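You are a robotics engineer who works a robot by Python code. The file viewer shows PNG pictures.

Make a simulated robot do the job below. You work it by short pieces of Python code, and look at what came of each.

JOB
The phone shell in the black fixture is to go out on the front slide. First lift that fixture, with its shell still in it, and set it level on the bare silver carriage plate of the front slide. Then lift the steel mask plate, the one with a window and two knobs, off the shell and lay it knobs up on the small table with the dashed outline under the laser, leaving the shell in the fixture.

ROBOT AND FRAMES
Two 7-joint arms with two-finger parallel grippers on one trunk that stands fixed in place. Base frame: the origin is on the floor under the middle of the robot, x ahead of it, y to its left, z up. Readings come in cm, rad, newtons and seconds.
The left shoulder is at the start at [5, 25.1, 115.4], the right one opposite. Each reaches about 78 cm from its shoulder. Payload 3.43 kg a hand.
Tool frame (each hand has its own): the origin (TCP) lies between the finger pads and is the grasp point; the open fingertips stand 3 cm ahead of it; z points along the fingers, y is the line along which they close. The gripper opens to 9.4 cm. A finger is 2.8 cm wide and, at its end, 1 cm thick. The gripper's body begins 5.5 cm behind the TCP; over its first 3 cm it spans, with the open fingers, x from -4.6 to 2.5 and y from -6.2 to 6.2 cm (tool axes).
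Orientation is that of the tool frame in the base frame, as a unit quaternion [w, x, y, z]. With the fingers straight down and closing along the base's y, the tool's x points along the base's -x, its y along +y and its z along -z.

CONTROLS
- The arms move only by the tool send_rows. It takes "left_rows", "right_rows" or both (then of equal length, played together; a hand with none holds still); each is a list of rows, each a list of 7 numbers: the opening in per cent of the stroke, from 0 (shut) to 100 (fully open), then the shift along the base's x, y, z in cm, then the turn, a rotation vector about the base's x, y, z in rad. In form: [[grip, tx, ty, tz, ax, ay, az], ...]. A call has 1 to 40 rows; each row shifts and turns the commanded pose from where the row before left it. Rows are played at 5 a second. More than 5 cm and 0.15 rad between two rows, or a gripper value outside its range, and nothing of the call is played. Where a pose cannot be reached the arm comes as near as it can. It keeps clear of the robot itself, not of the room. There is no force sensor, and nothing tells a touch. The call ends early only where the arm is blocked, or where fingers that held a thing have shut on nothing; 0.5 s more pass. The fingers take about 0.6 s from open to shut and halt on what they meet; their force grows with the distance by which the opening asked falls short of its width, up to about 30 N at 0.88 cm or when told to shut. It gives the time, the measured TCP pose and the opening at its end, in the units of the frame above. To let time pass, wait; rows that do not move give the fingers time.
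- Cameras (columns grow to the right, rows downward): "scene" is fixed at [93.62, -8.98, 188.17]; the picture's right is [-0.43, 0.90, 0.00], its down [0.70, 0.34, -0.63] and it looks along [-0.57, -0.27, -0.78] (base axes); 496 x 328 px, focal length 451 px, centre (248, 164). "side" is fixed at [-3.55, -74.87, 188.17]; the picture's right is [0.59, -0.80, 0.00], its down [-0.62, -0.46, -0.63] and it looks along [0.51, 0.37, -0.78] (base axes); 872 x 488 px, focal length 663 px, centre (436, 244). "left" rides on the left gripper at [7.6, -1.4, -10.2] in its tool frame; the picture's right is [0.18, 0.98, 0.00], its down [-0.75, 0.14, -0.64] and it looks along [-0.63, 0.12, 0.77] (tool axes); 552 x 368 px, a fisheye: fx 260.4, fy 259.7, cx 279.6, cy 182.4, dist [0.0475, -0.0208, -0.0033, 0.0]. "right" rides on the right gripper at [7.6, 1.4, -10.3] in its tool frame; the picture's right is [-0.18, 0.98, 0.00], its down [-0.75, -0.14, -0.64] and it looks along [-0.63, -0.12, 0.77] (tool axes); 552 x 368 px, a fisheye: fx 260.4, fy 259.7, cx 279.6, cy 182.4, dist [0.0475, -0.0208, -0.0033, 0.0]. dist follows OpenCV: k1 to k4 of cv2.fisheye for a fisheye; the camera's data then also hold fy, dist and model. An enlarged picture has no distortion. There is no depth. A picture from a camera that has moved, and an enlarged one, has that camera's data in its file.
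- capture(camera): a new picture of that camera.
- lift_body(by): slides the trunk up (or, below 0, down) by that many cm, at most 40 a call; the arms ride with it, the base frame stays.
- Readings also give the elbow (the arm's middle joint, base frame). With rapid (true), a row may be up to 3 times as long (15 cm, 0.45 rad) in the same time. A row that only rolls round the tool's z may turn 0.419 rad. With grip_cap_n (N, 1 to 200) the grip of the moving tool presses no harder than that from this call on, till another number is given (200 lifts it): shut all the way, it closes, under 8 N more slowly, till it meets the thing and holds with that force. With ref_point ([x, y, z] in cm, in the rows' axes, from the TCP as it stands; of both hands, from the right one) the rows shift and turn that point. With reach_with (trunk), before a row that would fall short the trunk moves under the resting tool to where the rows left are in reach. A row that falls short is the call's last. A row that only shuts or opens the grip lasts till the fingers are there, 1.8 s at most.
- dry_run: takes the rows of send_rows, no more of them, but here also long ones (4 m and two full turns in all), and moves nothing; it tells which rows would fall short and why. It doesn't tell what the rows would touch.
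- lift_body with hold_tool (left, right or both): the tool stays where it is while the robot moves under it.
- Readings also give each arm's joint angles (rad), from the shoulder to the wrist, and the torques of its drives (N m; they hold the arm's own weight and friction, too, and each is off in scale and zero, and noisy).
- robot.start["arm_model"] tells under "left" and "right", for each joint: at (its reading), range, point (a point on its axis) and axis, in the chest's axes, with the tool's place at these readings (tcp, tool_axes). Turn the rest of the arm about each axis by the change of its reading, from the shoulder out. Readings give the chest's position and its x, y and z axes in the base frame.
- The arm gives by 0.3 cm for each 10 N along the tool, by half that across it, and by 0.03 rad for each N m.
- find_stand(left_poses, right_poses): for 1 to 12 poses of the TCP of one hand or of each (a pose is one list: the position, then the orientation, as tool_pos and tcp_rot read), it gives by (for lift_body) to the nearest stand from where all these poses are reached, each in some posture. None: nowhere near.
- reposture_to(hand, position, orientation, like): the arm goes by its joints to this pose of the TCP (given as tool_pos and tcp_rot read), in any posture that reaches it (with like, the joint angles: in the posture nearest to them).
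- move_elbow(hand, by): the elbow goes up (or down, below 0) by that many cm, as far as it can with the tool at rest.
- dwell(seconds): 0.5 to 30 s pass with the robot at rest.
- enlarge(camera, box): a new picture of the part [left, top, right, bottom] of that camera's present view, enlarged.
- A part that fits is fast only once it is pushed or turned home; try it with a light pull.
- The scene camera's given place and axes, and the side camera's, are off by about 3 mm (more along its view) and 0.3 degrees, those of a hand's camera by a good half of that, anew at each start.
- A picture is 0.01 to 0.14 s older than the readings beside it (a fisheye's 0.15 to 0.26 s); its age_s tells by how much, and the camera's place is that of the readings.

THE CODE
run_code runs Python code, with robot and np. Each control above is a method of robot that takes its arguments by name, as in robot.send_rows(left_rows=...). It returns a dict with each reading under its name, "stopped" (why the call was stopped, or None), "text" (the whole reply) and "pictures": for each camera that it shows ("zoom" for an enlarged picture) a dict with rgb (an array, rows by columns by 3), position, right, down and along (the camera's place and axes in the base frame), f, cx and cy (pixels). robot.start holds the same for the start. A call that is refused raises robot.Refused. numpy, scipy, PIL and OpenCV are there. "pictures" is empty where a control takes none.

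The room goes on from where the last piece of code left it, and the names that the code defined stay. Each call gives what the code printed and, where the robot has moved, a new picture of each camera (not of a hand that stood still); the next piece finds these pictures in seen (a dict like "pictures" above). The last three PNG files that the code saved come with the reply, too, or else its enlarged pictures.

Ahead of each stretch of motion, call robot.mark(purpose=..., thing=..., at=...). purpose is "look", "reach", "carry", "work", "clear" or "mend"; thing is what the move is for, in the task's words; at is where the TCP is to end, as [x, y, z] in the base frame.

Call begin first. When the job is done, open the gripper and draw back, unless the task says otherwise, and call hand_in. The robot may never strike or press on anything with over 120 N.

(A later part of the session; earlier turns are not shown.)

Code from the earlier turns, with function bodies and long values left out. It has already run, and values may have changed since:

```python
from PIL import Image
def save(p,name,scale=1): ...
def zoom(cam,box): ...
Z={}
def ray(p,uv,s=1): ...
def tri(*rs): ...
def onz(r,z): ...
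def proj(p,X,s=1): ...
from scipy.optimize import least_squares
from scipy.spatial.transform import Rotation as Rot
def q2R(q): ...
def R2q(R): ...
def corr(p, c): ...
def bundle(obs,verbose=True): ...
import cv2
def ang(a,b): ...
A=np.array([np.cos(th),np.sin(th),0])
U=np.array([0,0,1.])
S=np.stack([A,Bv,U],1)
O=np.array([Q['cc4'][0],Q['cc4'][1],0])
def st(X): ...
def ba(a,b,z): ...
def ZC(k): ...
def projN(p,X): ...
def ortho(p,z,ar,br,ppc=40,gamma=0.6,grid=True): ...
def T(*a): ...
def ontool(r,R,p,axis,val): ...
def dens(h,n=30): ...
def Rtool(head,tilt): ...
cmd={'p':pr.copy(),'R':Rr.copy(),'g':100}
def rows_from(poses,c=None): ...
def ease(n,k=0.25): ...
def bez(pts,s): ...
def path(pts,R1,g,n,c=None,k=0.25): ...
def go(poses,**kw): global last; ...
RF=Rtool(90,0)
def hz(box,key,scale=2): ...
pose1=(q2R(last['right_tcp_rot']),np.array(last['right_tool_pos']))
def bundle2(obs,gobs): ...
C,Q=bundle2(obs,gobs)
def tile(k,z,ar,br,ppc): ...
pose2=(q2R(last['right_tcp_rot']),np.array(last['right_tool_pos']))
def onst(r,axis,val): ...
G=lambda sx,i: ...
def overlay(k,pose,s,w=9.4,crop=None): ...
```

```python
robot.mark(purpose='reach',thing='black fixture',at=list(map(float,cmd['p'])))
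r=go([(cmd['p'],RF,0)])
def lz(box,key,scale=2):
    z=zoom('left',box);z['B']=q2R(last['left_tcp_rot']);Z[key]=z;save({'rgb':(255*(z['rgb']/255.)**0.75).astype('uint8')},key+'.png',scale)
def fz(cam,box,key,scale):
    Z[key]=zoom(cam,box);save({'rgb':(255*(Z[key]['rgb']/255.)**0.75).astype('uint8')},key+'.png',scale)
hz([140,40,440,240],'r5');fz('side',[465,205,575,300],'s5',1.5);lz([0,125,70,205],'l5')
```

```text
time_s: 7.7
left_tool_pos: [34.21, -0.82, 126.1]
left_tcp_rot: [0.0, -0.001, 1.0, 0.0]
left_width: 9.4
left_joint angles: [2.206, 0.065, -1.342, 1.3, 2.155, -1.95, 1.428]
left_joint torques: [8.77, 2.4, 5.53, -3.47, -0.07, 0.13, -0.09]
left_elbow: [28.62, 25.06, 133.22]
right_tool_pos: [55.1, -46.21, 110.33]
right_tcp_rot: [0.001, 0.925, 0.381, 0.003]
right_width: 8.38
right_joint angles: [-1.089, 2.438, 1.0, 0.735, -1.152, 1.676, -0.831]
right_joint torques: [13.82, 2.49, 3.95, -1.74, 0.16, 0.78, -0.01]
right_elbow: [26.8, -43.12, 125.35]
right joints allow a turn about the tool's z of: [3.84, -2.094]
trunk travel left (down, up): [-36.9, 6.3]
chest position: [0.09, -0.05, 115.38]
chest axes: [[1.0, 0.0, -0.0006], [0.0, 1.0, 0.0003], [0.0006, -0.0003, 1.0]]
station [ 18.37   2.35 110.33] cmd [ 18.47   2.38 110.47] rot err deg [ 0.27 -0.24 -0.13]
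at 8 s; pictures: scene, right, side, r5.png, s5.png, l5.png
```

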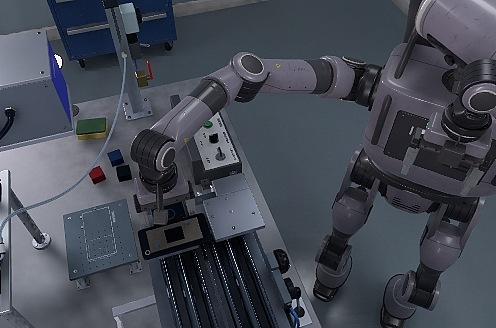

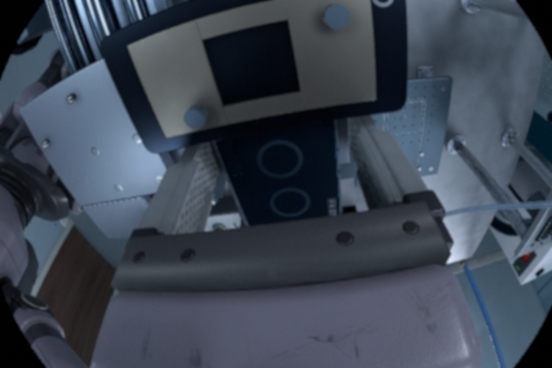

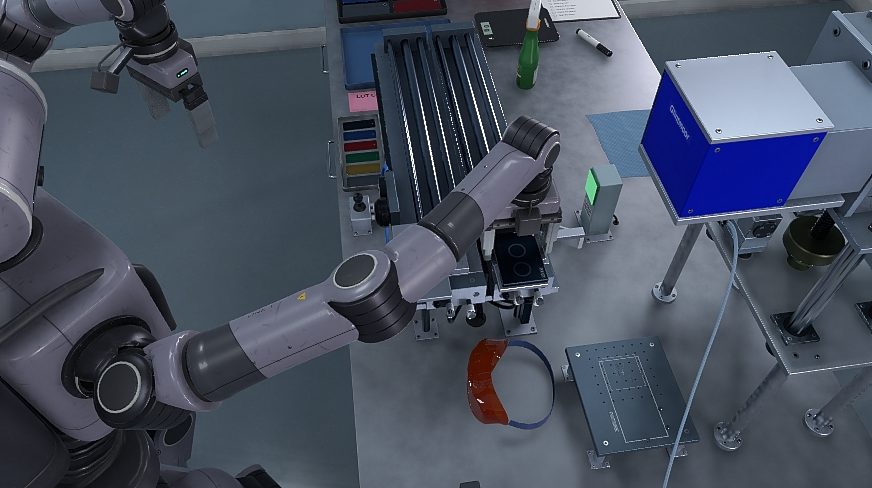

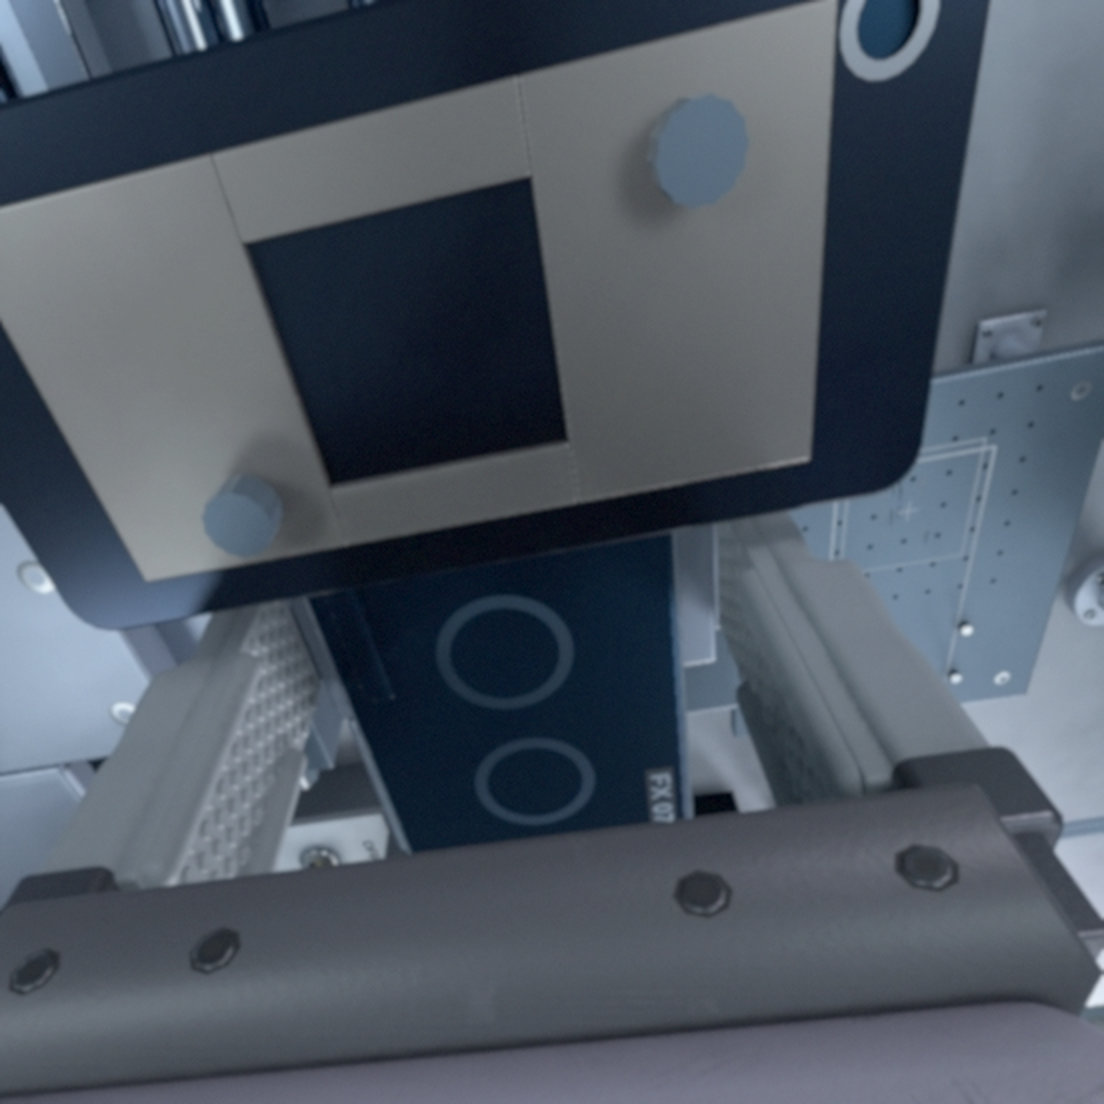

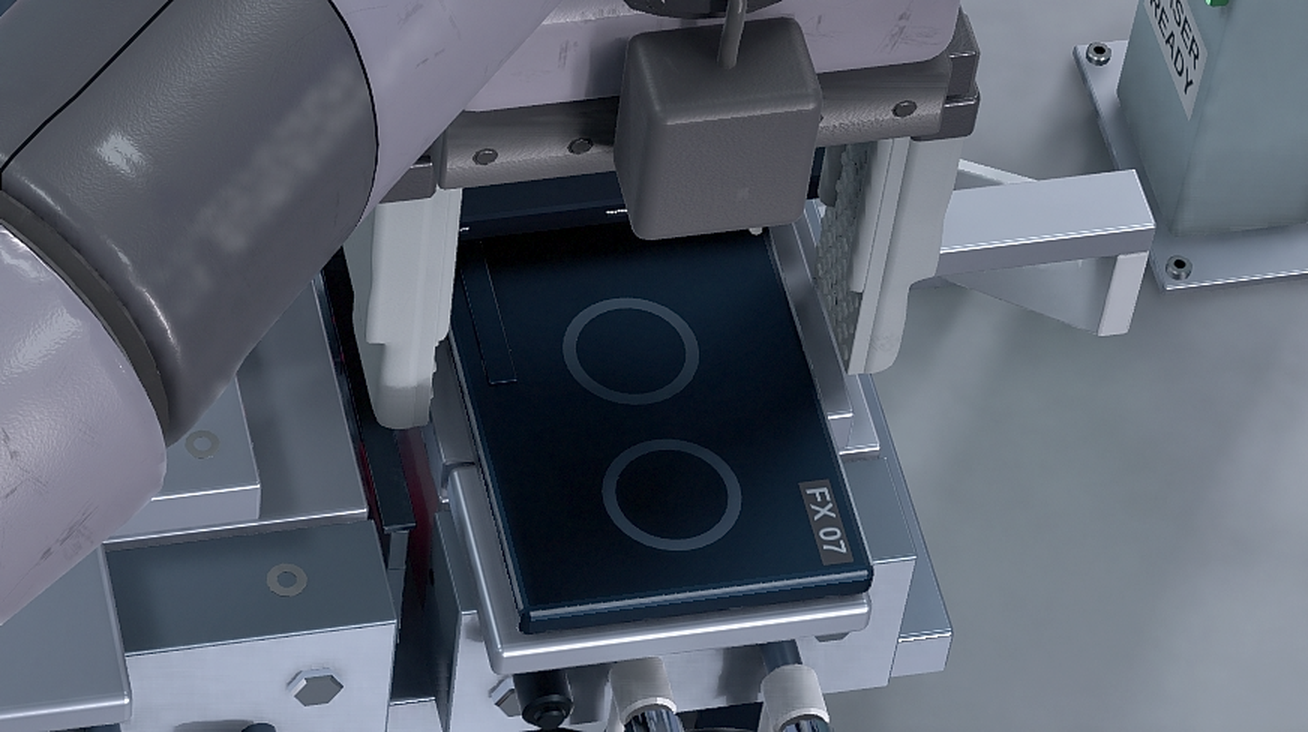

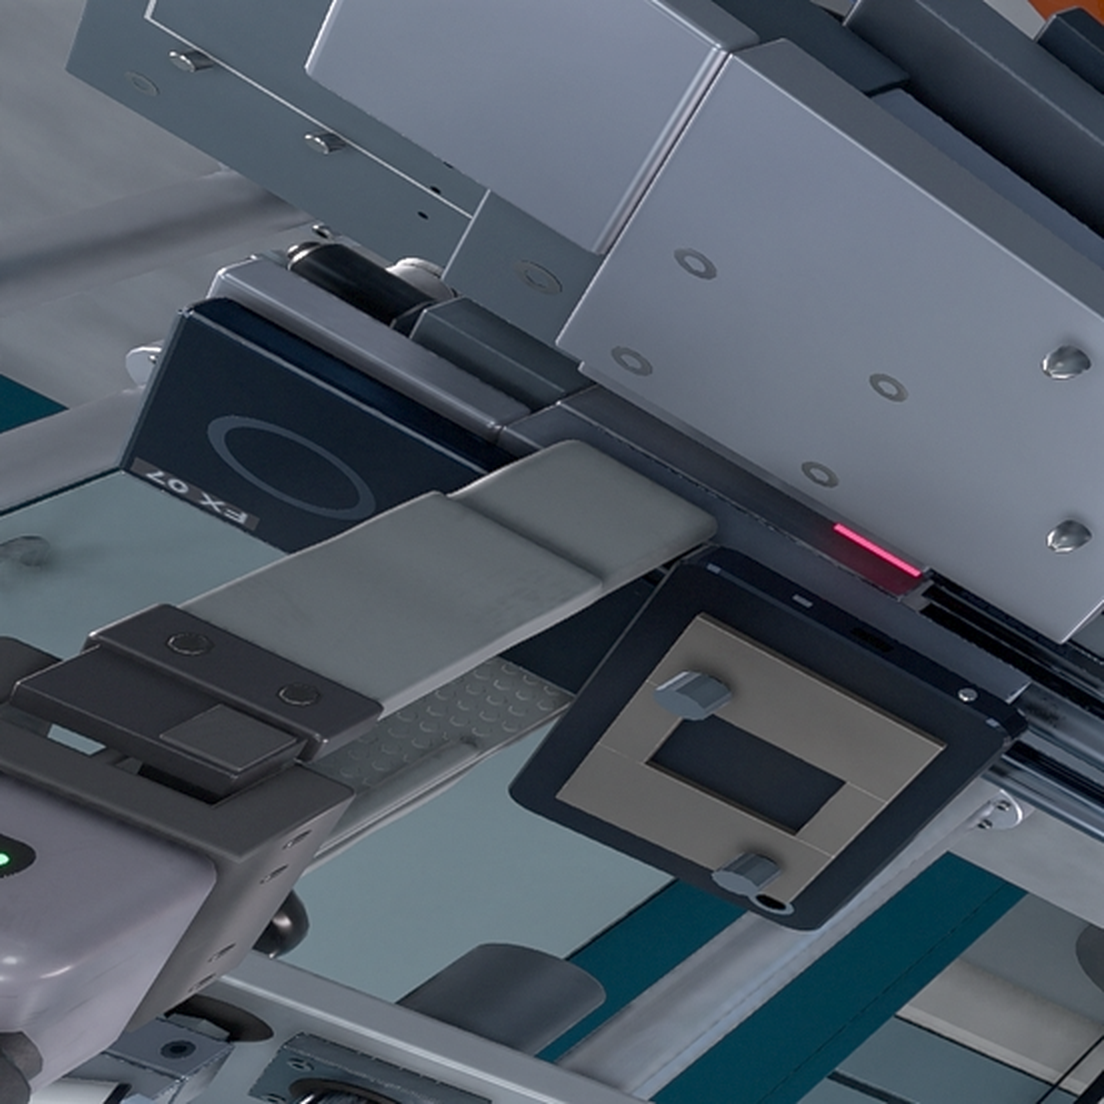

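```python
pg=ba(18.49,2.5,110.74)
robot.mark(purpose='mend',thing='black fixture',at=list(map(float,pg)))
r=go([(cmd['p'],RF,97),(pg,RF,97),(pg,RF,97),(pg,RF,0)])
hz([140,40,440,240],'r5');fz('side',[465,205,575,300],'s5',1.5);lz([0,125,70,205],'l5')
```

```text
time_s: 9.9
left_tool_pos: [34.11, -0.66, 126.11]
left_tcp_rot: [0.0, -0.001, 1.0, 0.0]
left_width: 9.4
left_joint angles: [2.206, 0.065, -1.342, 1.3, 2.155, -1.95, 1.428]
left_joint torques: [8.51, 2.9, 5.6, -3.34, 0.0, 0.11, -0.09]
left_elbow: [28.62, 25.06, 133.22]
right_tool_pos: [55.12, -46.14, 110.59]
right_tcp_rot: [0.002, 0.924, 0.381, -0.002]
right_width: 6.99
right_joint angles: [-1.091, 2.452, 0.997, 0.716, -1.15, 1.688, -0.838]
right_joint torques: [13.61, 2.75, 4.03, -1.74, 0.03, -0.35, 0.07]
right_elbow: [26.61, -42.63, 125.4]
right joints allow a turn about the tool's z of: [3.84, -2.094]
trunk travel left (down, up): [-36.9, 6.3]
chest position: [-0.07, 0.05, 115.31]
chest axes: [[1.0, 0.0, 0.0], [0.0, 1.0, 0.0], [0.0, 0.0, 1.0]]
station [ 18.33   2.41 110.59] cmd [ 18.49   2.5  110.74] rot err deg [-0.3  -0.12 -0.08]
at 10 s; pictures: scene, right, side, r5.png, s5.png, l5.png
```

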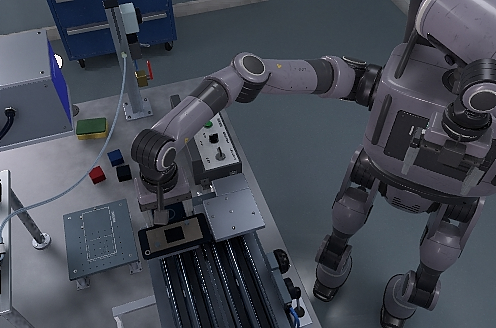

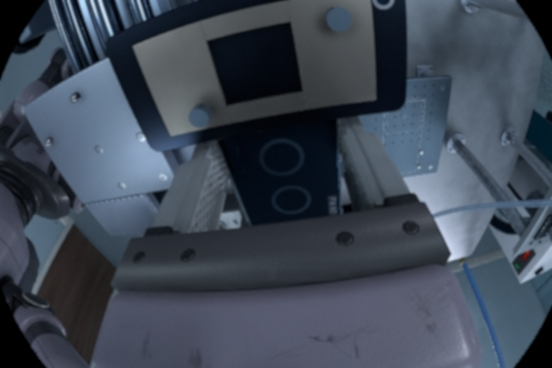

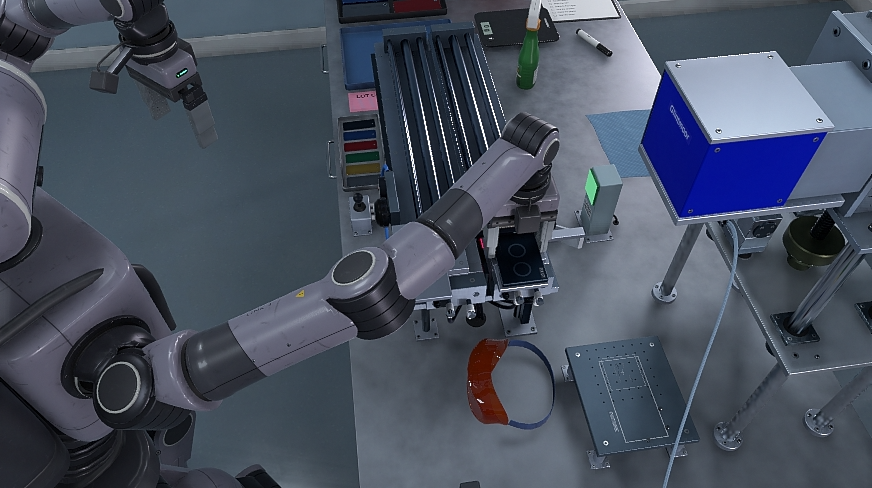

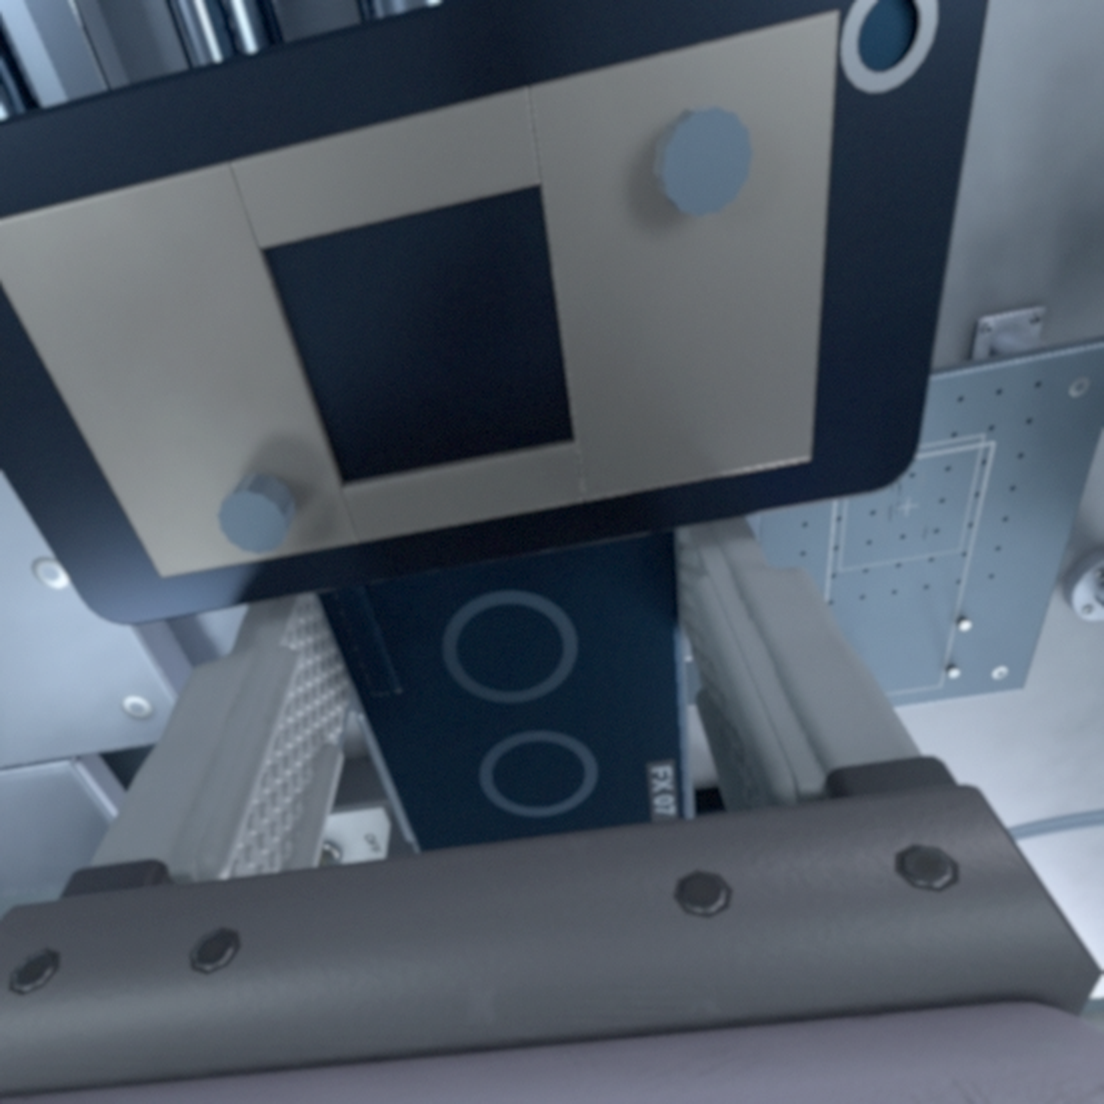

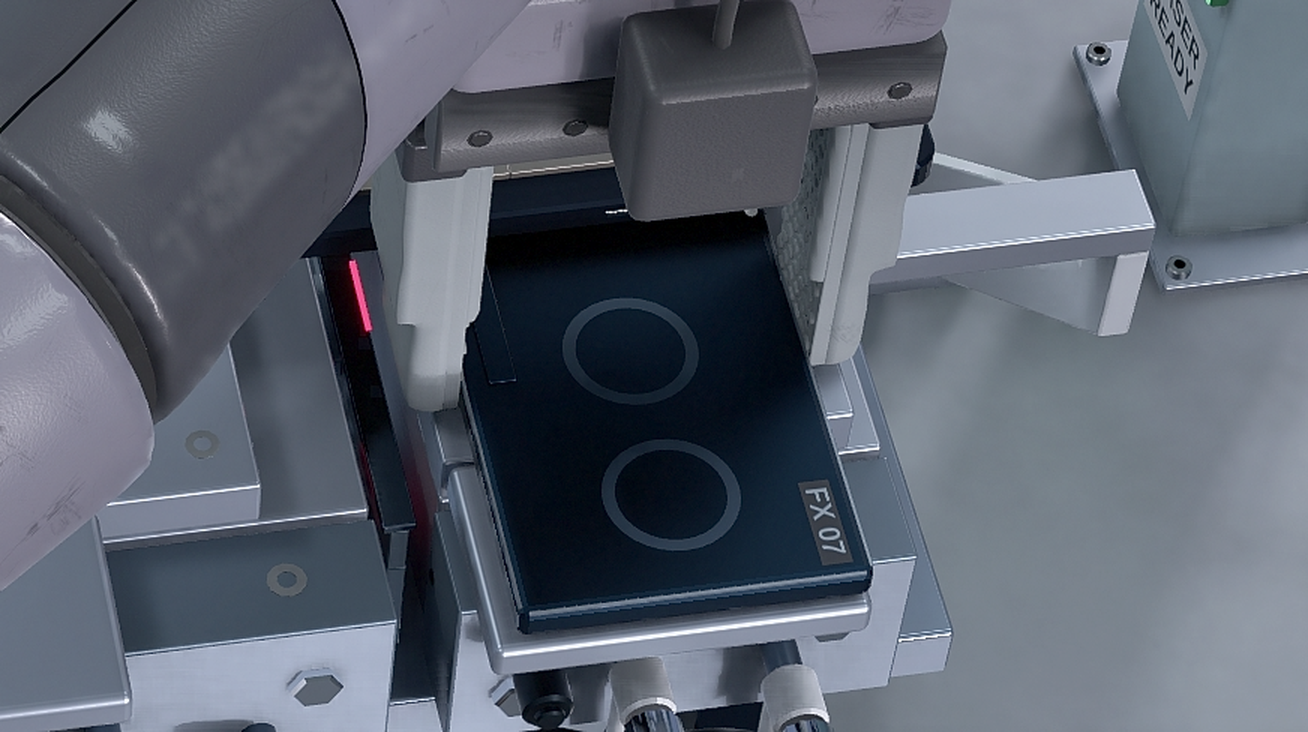

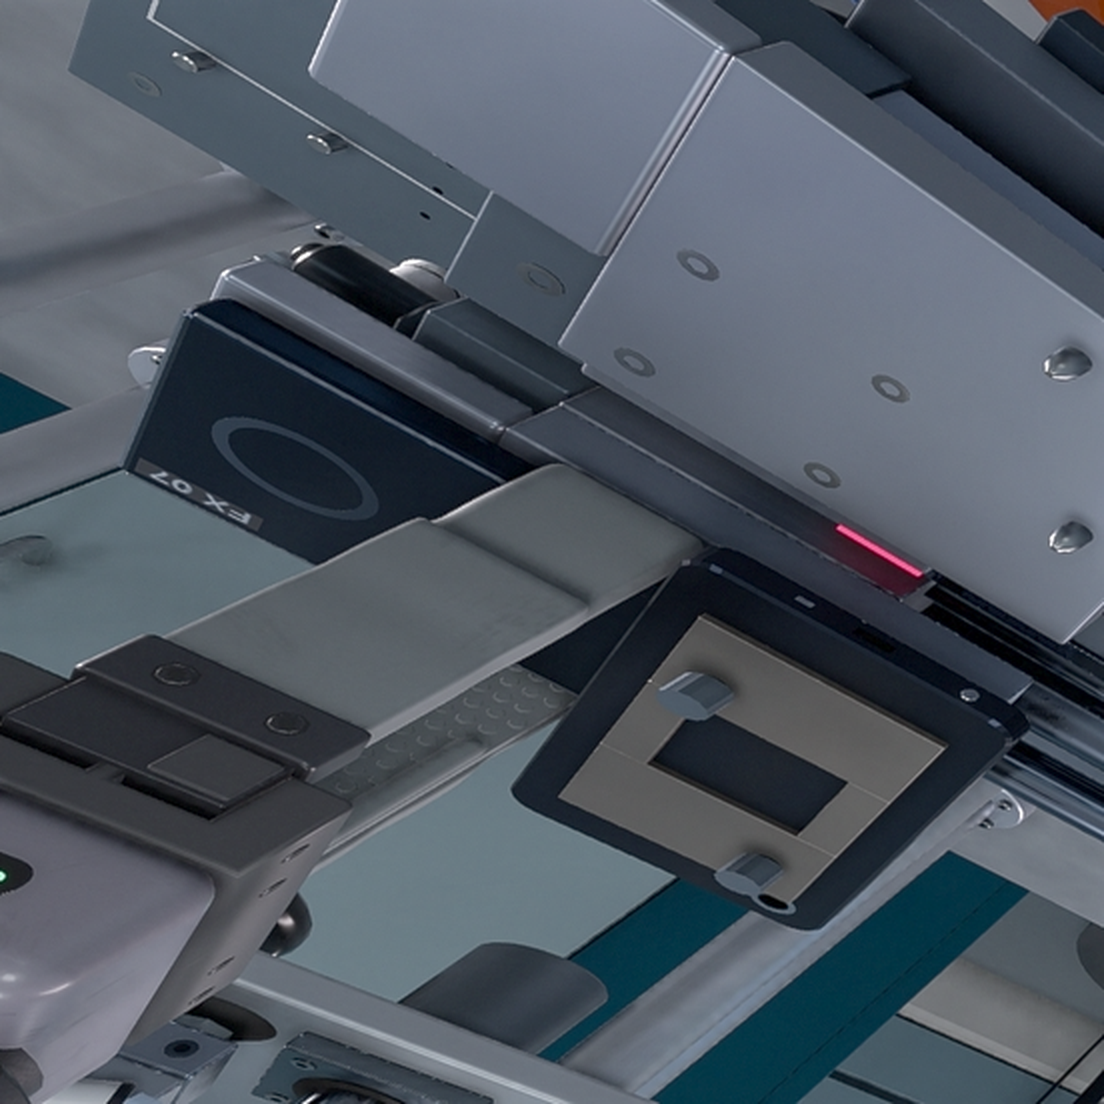

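```python
robot.mark(purpose='carry',thing='black fixture',at=list(map(float,pg-14.53*A)))
r=go(path([pg+2.6*U],RF,0,7,k=0.5))
hz([140,40,440,240],'r6');fz('side',[465,205,575,300],'s6',1.5);lz([0,125,70,205],'l6')
```

```text
time_s: 11.9
left_tool_pos: [34.17, -0.66, 126.15]
left_tcp_rot: [0.0, -0.001, 1.0, 0.0]
left_width: 9.4
left_joint angles: [2.206, 0.065, -1.342, 1.3, 2.155, -1.95, 1.428]
left_joint torques: [8.68, 2.79, 5.69, -3.34, -0.03, 0.16, -0.08]
left_elbow: [28.62, 25.06, 133.22]
right_tool_pos: [55.19, -46.22, 113.24]
right_tcp_rot: [0.001, 0.925, 0.381, -0.002]
right_width: 6.99
right_joint angles: [-1.07, 2.501, 0.991, 0.618, -1.134, 1.749, -0.883]
right_joint torques: [16.82, 3.32, 4.33, -2.75, 0.08, -0.24, 0.03]
right_elbow: [27.29, -41.55, 126.2]
right joints allow a turn about the tool's z of: [3.84, -2.094]
trunk travel left (down, up): [-36.9, 6.3]
chest position: [-0.02, 0.02, 115.31]
chest axes: [[1.0, 0.0, -0.0006], [0.0, 1.0, 0.0003], [0.0006, -0.0003, 1.0]]
station [ 18.44   2.4  113.24] cmd [ 18.49   2.5  113.34] rot err deg [-0.26 -0.02 -0.13]
at 12 s; pictures: scene, right, side, r6.png, s6.png, l6.png
```

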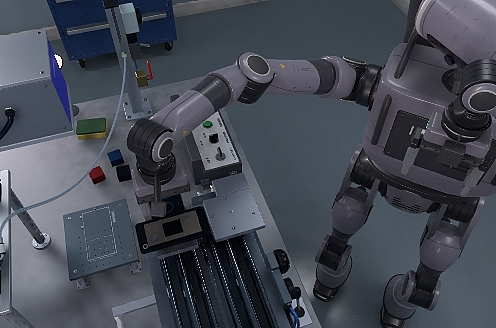

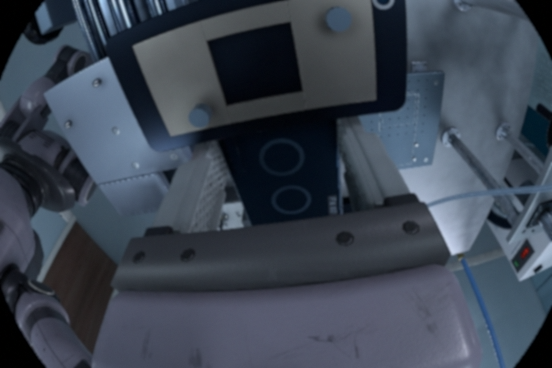

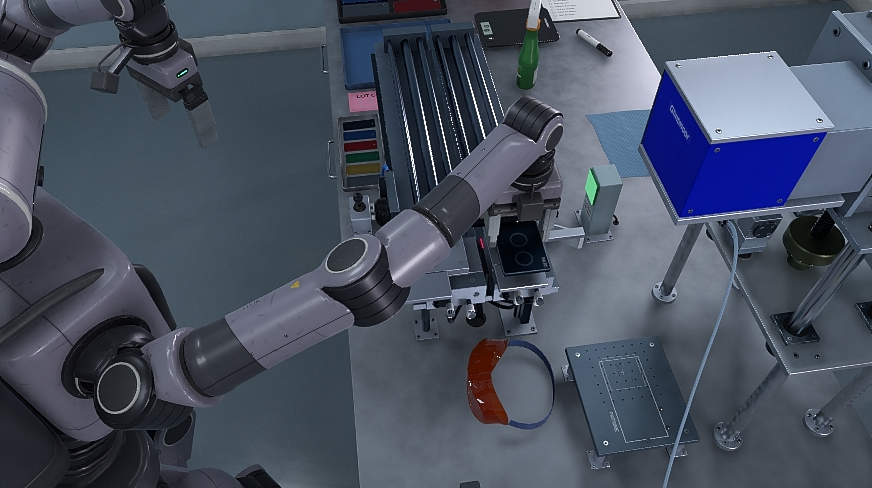

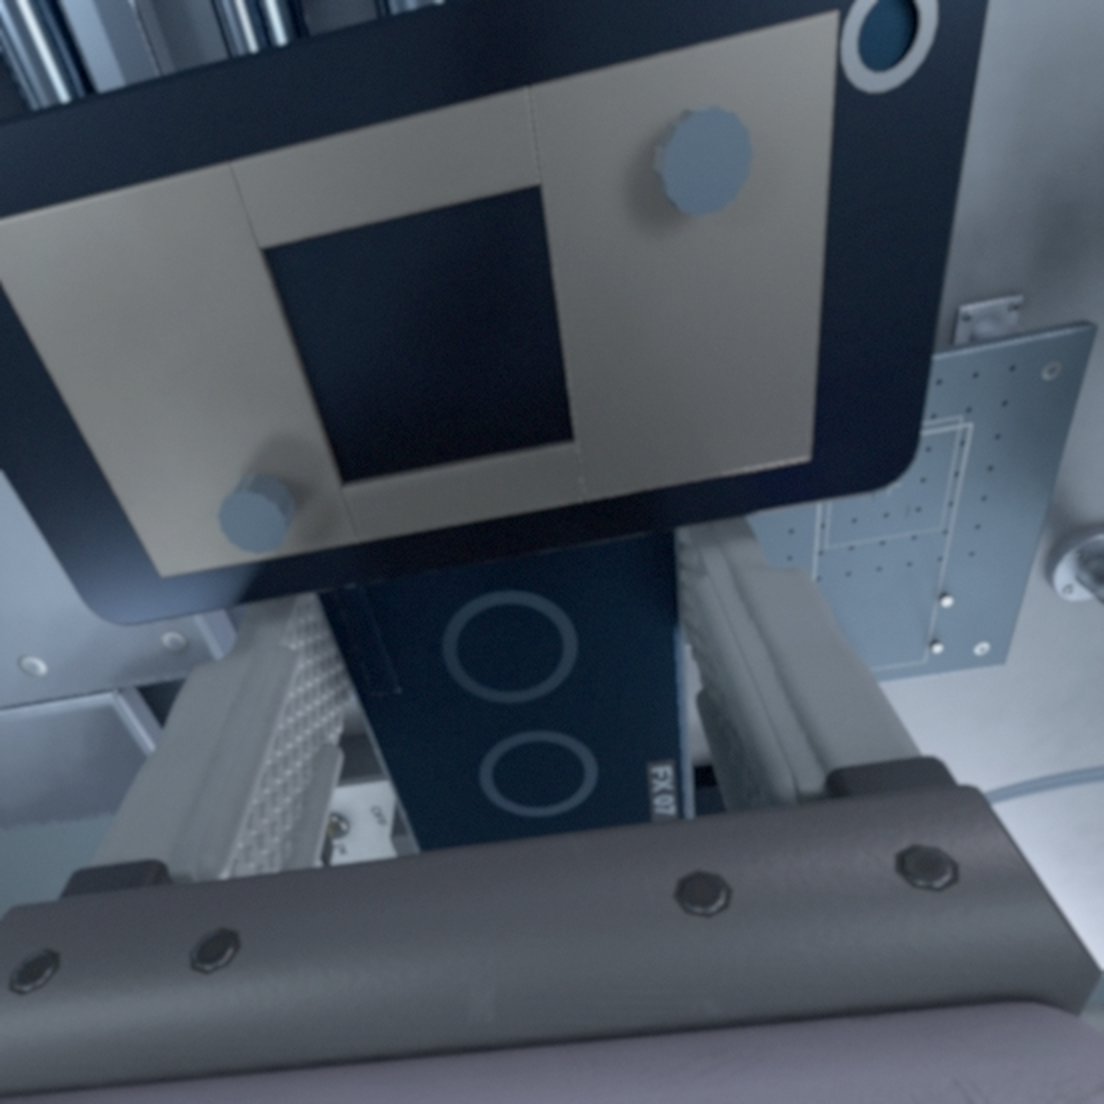

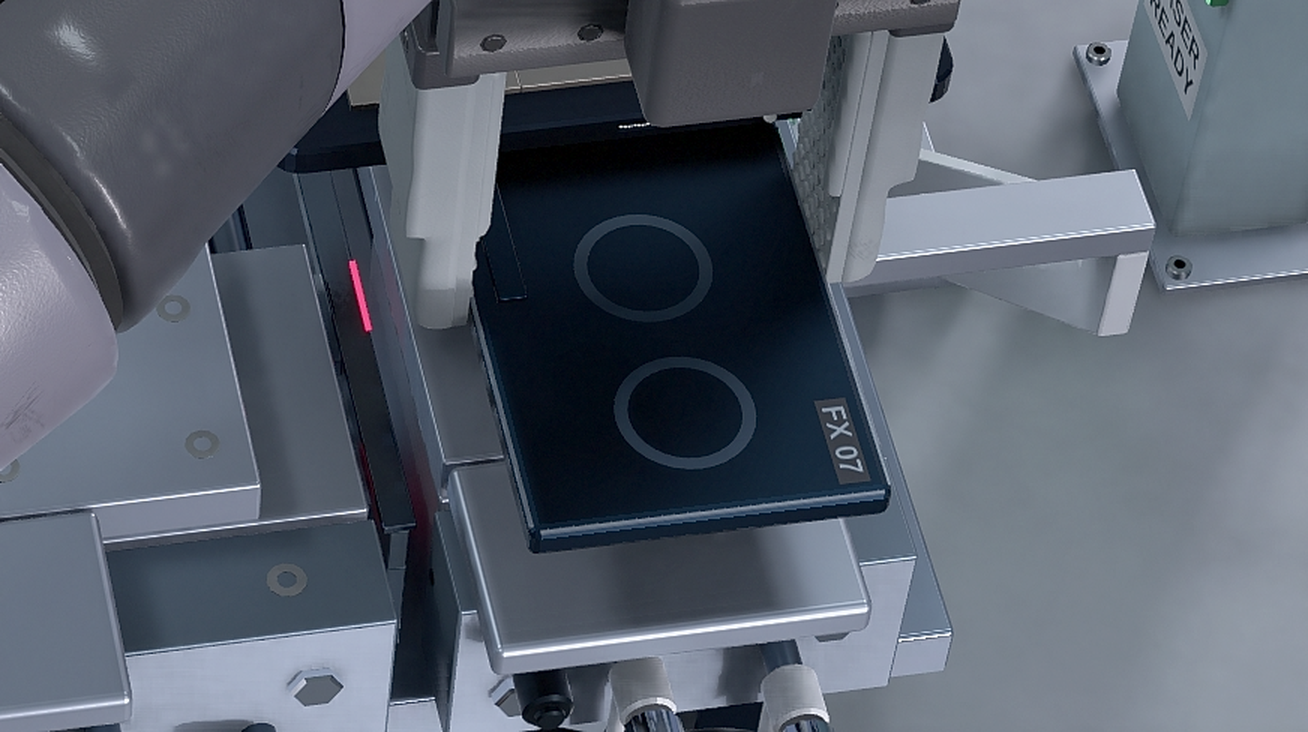

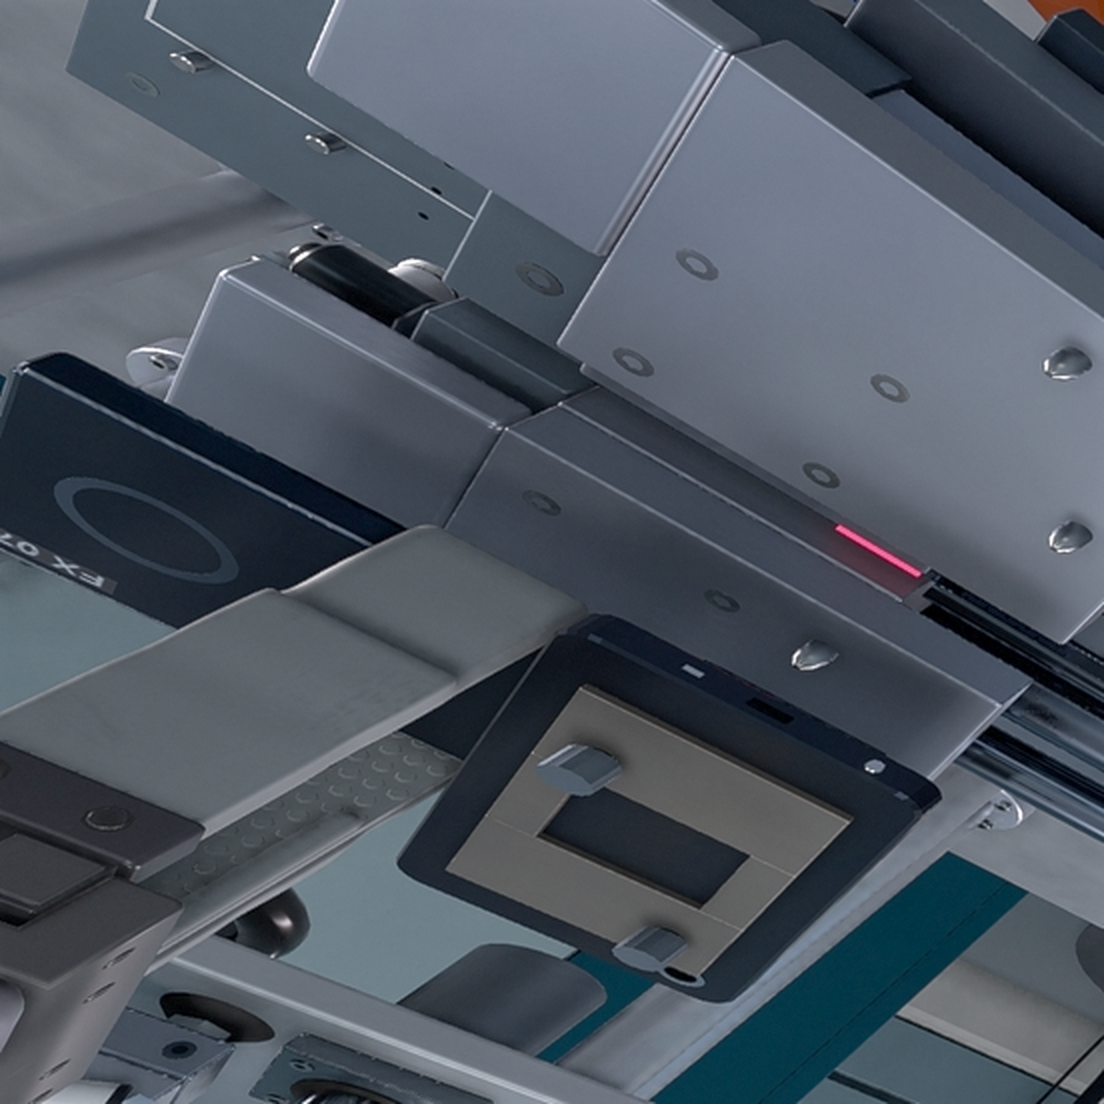

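```python
Z['c0']=robot.start['pictures']['scene']
kb=T(('s0',1,(381,211)),('c0',1,(281,261)));print('side knob',kb)
assert kb[0][2]<105
pf=pg-14.53*A
r=go(path([pf+3.0*U+3*A,pf+3.0*U,pf+1.35*U],RF,0,13,k=0.35))
fz('scene',[130,170,290,275],'c7',2.5);fz('side',[465,205,575,300],'s7',1.5);lz([0,90,90,200],'l7')
```

```text
side knob (array([ -1.23,  16.92, 103.18]), [0.14, 0.14])
time_s: 14.8
left_tool_pos: [34.15, -0.65, 126.15]
left_tcp_rot: [0.0, -0.001, 1.0, 0.0]
left_width: 9.4
left_joint angles: [2.206, 0.065, -1.342, 1.3, 2.155, -1.95, 1.428]
left_joint torques: [8.82, 3.13, 5.21, -3.35, -0.04, 0.1, -0.05]
left_elbow: [28.62, 25.06, 133.22]
right_tool_pos: [45.0, -36.14, 111.9]
right_tcp_rot: [0.0, 0.925, 0.381, -0.001]
right_width: 6.99
right_joint angles: [-0.759, 2.21, 0.937, 1.571, -1.124, 1.635, -0.281]
right_joint torques: [11.94, 4.93, 7.56, -3.29, 0.02, -0.18, -0.04]
right_elbow: [19.07, -48.2, 128.1]
right joints allow a turn about the tool's z of: [3.491, -2.793]
trunk travel left (down, up): [-36.9, 6.3]
chest position: [-0.03, 0.02, 115.31]
chest axes: [[1.0, 0.0, -0.0004], [0.0, 1.0, 0.0003], [0.0004, -0.0003, 1.0]]
station [  4.1   2.3 111.9] cmd [  3.96   2.5  112.09] rot err deg [-0.11  0.04 -0.13]
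at 15 s; pictures: scene, right, side, c7.png, s7.png, l7.png
```

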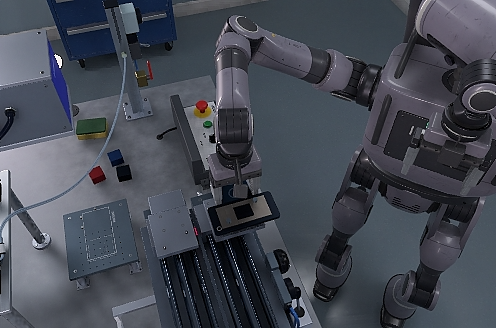

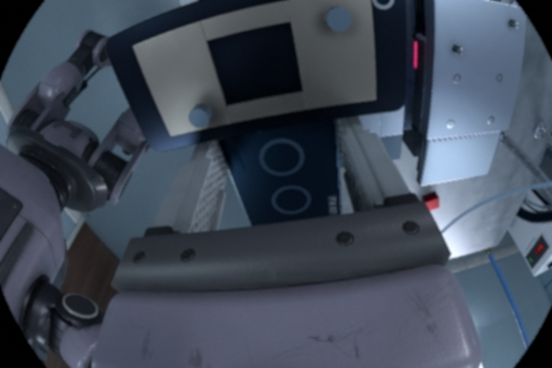

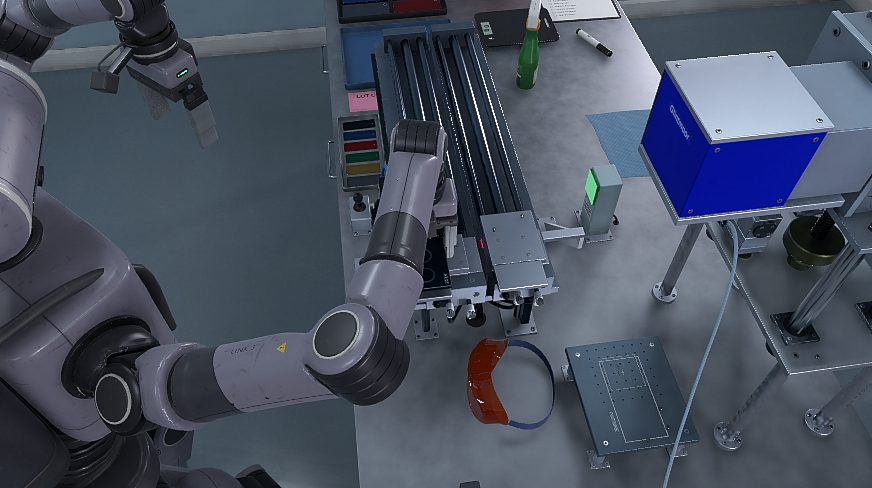

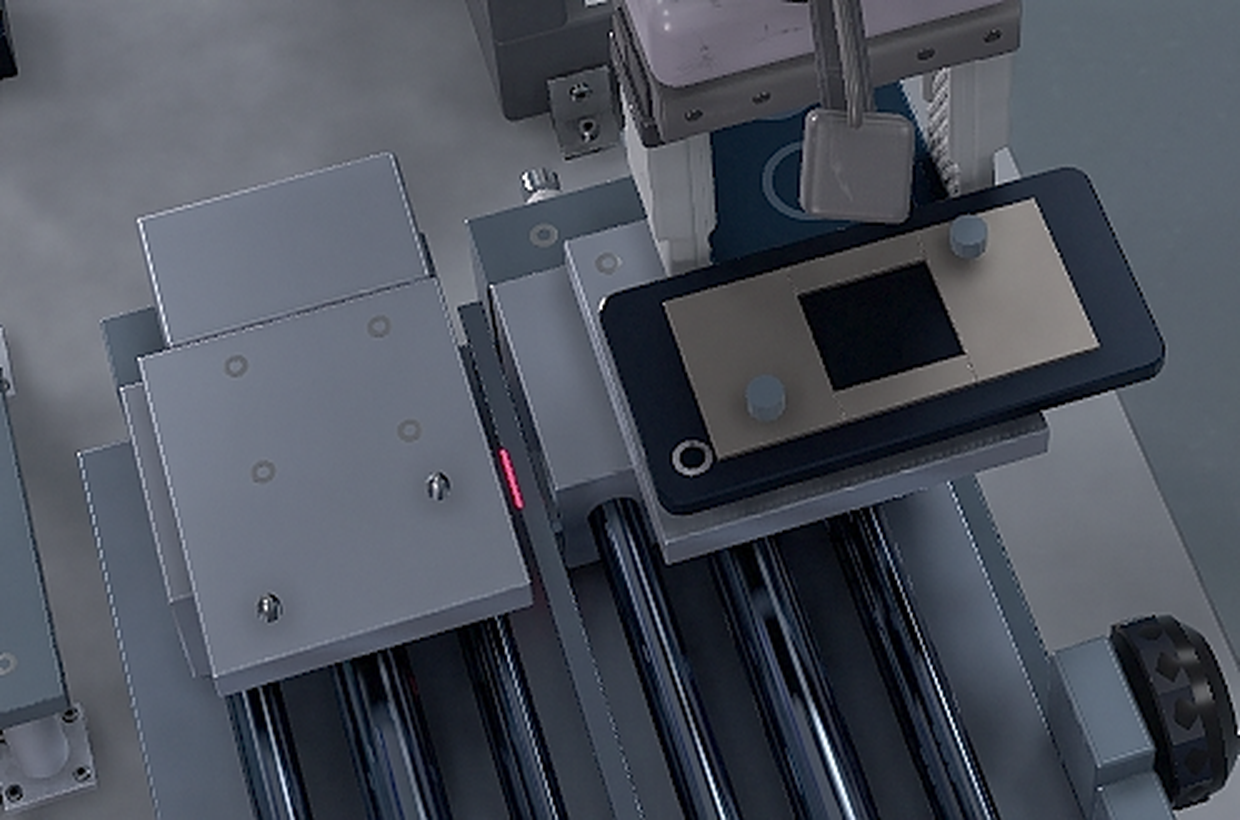

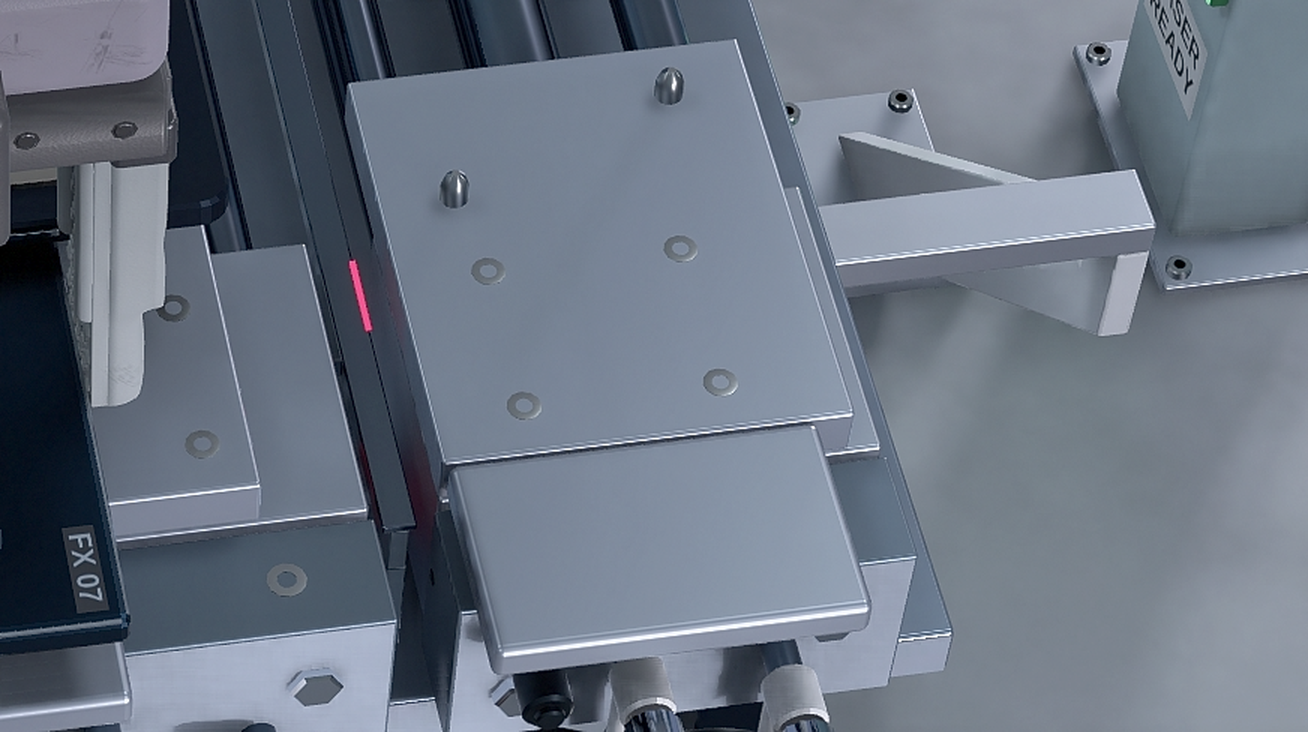

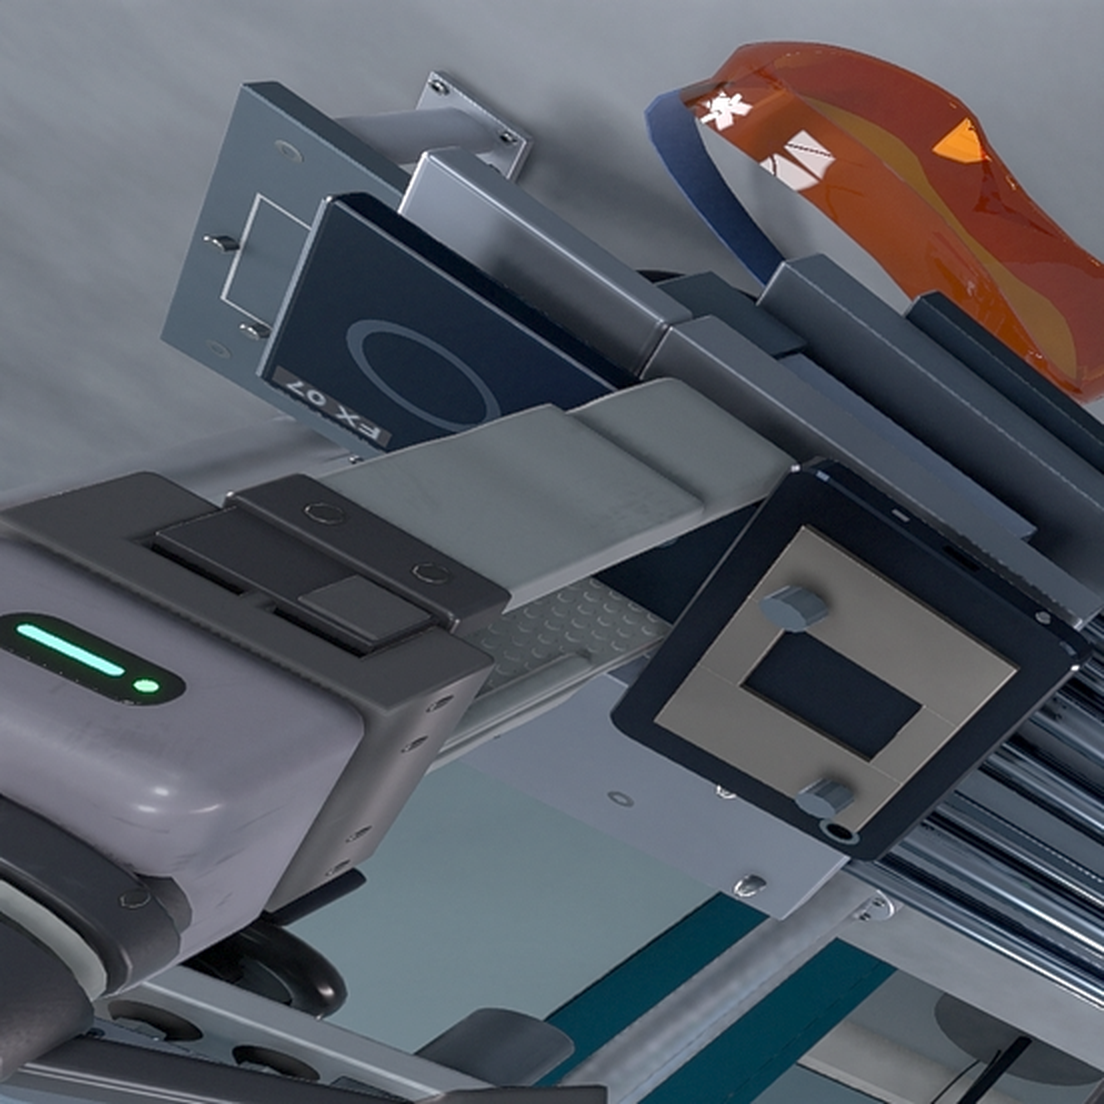

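```python
def fixleft(k):
    for a in('position','right','down','along','B'): Z[k][a]=Z['l1'][a]
fixleft('l7')
# same picks (outline centres) for front and rear pins
rA=T(('s7',1.5,(669,86)),('c7',2.5,(269,607)));rB=T(('s7',1.5,(454,189)),('c7',2.5,(438,486)))
fA=T(('sC',1.5,(638.5,105)),('cC',2.5,(557.5,598)));fB=T(('sC',1.5,(421,205.5)),('cC',2.5,(753,451)))
print(rA,rB,fA,fB,fA[0]-rA[0],fB[0]-rB[0])
fo=[('c7',2.5,{'camring':(692,457),'mask_a':(1099,346),'mask_b':(719,459),'mask_c':(664,302),'mask_d':(1032,198),'knobFar':(765,392),'knobNear':(968,232)}),
('l7',2,{'mask_a':(1020,668),'mask_d':(803,525),'mask_c':(654,721),'ring2':(423,378),'camring':(838,831),'fx_c1':(259,373),'fx_c2':(328,199)})]
def rigid(fo,x0,ref=None):
    ref=ba(18.475,7.6,107.2) if ref is None else ref
    def res(x):
        R=S@Rot.from_rotvec(x[3:]).as_matrix()@S.T
        return np.concatenate([proj(ZC(k),ref+S@x[:3]+R@(Q[n]-ref),s)-uv for k,s,d in fo for n,uv in d.items()])
    s=least_squares(res,x0);print('shift',s.x[:3],'rot',np.degrees(s.x[3:]),'res',s.fun.round(1));return s.x
x=rigid(fo,[-14.5,0,1.3,0,0,0])
print(proj(ZC('l7'),Q['t_c4'],2),(244,83),proj(ZC('l7'),Q['cc4'],2),(670,325),proj(ZC('c7'),Q['scr2'],2.5),(608,263))
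t=[ortho(ZC('s7'),107.2,(13.5,22.5),(5.5,10.5),ppc=80),ortho(ZC('c7'),107.2,(13.5,22.5),(5.5,10.5),ppc=80),ortho(ZC('sC'),107.2,(-1,8),(5.5,10.5),ppc=80),ortho(ZC('cP'),107.2,(-1,8),(5.5,10.5),ppc=80)]
Image.fromarray(np.vstack([np.hstack(t[:2]),np.hstack(t[2:])])).save('o1.png')
t=[ortho(ZC('s5'),108.0,(19.5,23.5),(-5.5,-0.5),ppc=120,grid=False),ortho(ZC('s7'),108.0+x[2],(19.5+x[0],23.5+x[0]-1e-6),(-5.5+x[1]+1e-6,-0.5+x[1]),ppc=120,grid=False)]
Image.fromarray(np.hstack(t+[(t[0]//2+t[1]//2)])).save('o2.png')
```

```text
(array([ 20.98,   8.65, 107.44]), [0.0, 0.0]) (array([ 15.97,   6.55, 107.44]), [0.01, 0.01]) (array([  6.46,   8.65, 107.44]), [0.01, 0.01]) (array([  1.44,   6.55, 107.45]), [0.0, 0.0]) [-14.52   0.01   0.  ] [-14.53   0.     0.01]
shift [-14.52   0.05   1.34] rot [-0.15  0.4  -0.16] res [-1.3  0.3  0.2 -0.3 -1.3  0.1 -2.2 -0.7  2.  -1.4  0.1 -0.2  0.2 -1.5 -1.   0.9  1.4  0.3  0.1 -1.6 -0.3 -0.4  2.6  0.4 -1.   4.4  1.5 -3.7]
[246.59  83.05] (244, 83) [676.3  325.79] (670, 325) [607.78 262.59] (608, 263)
at 15 s; pictures: o1.png, o2.png
```

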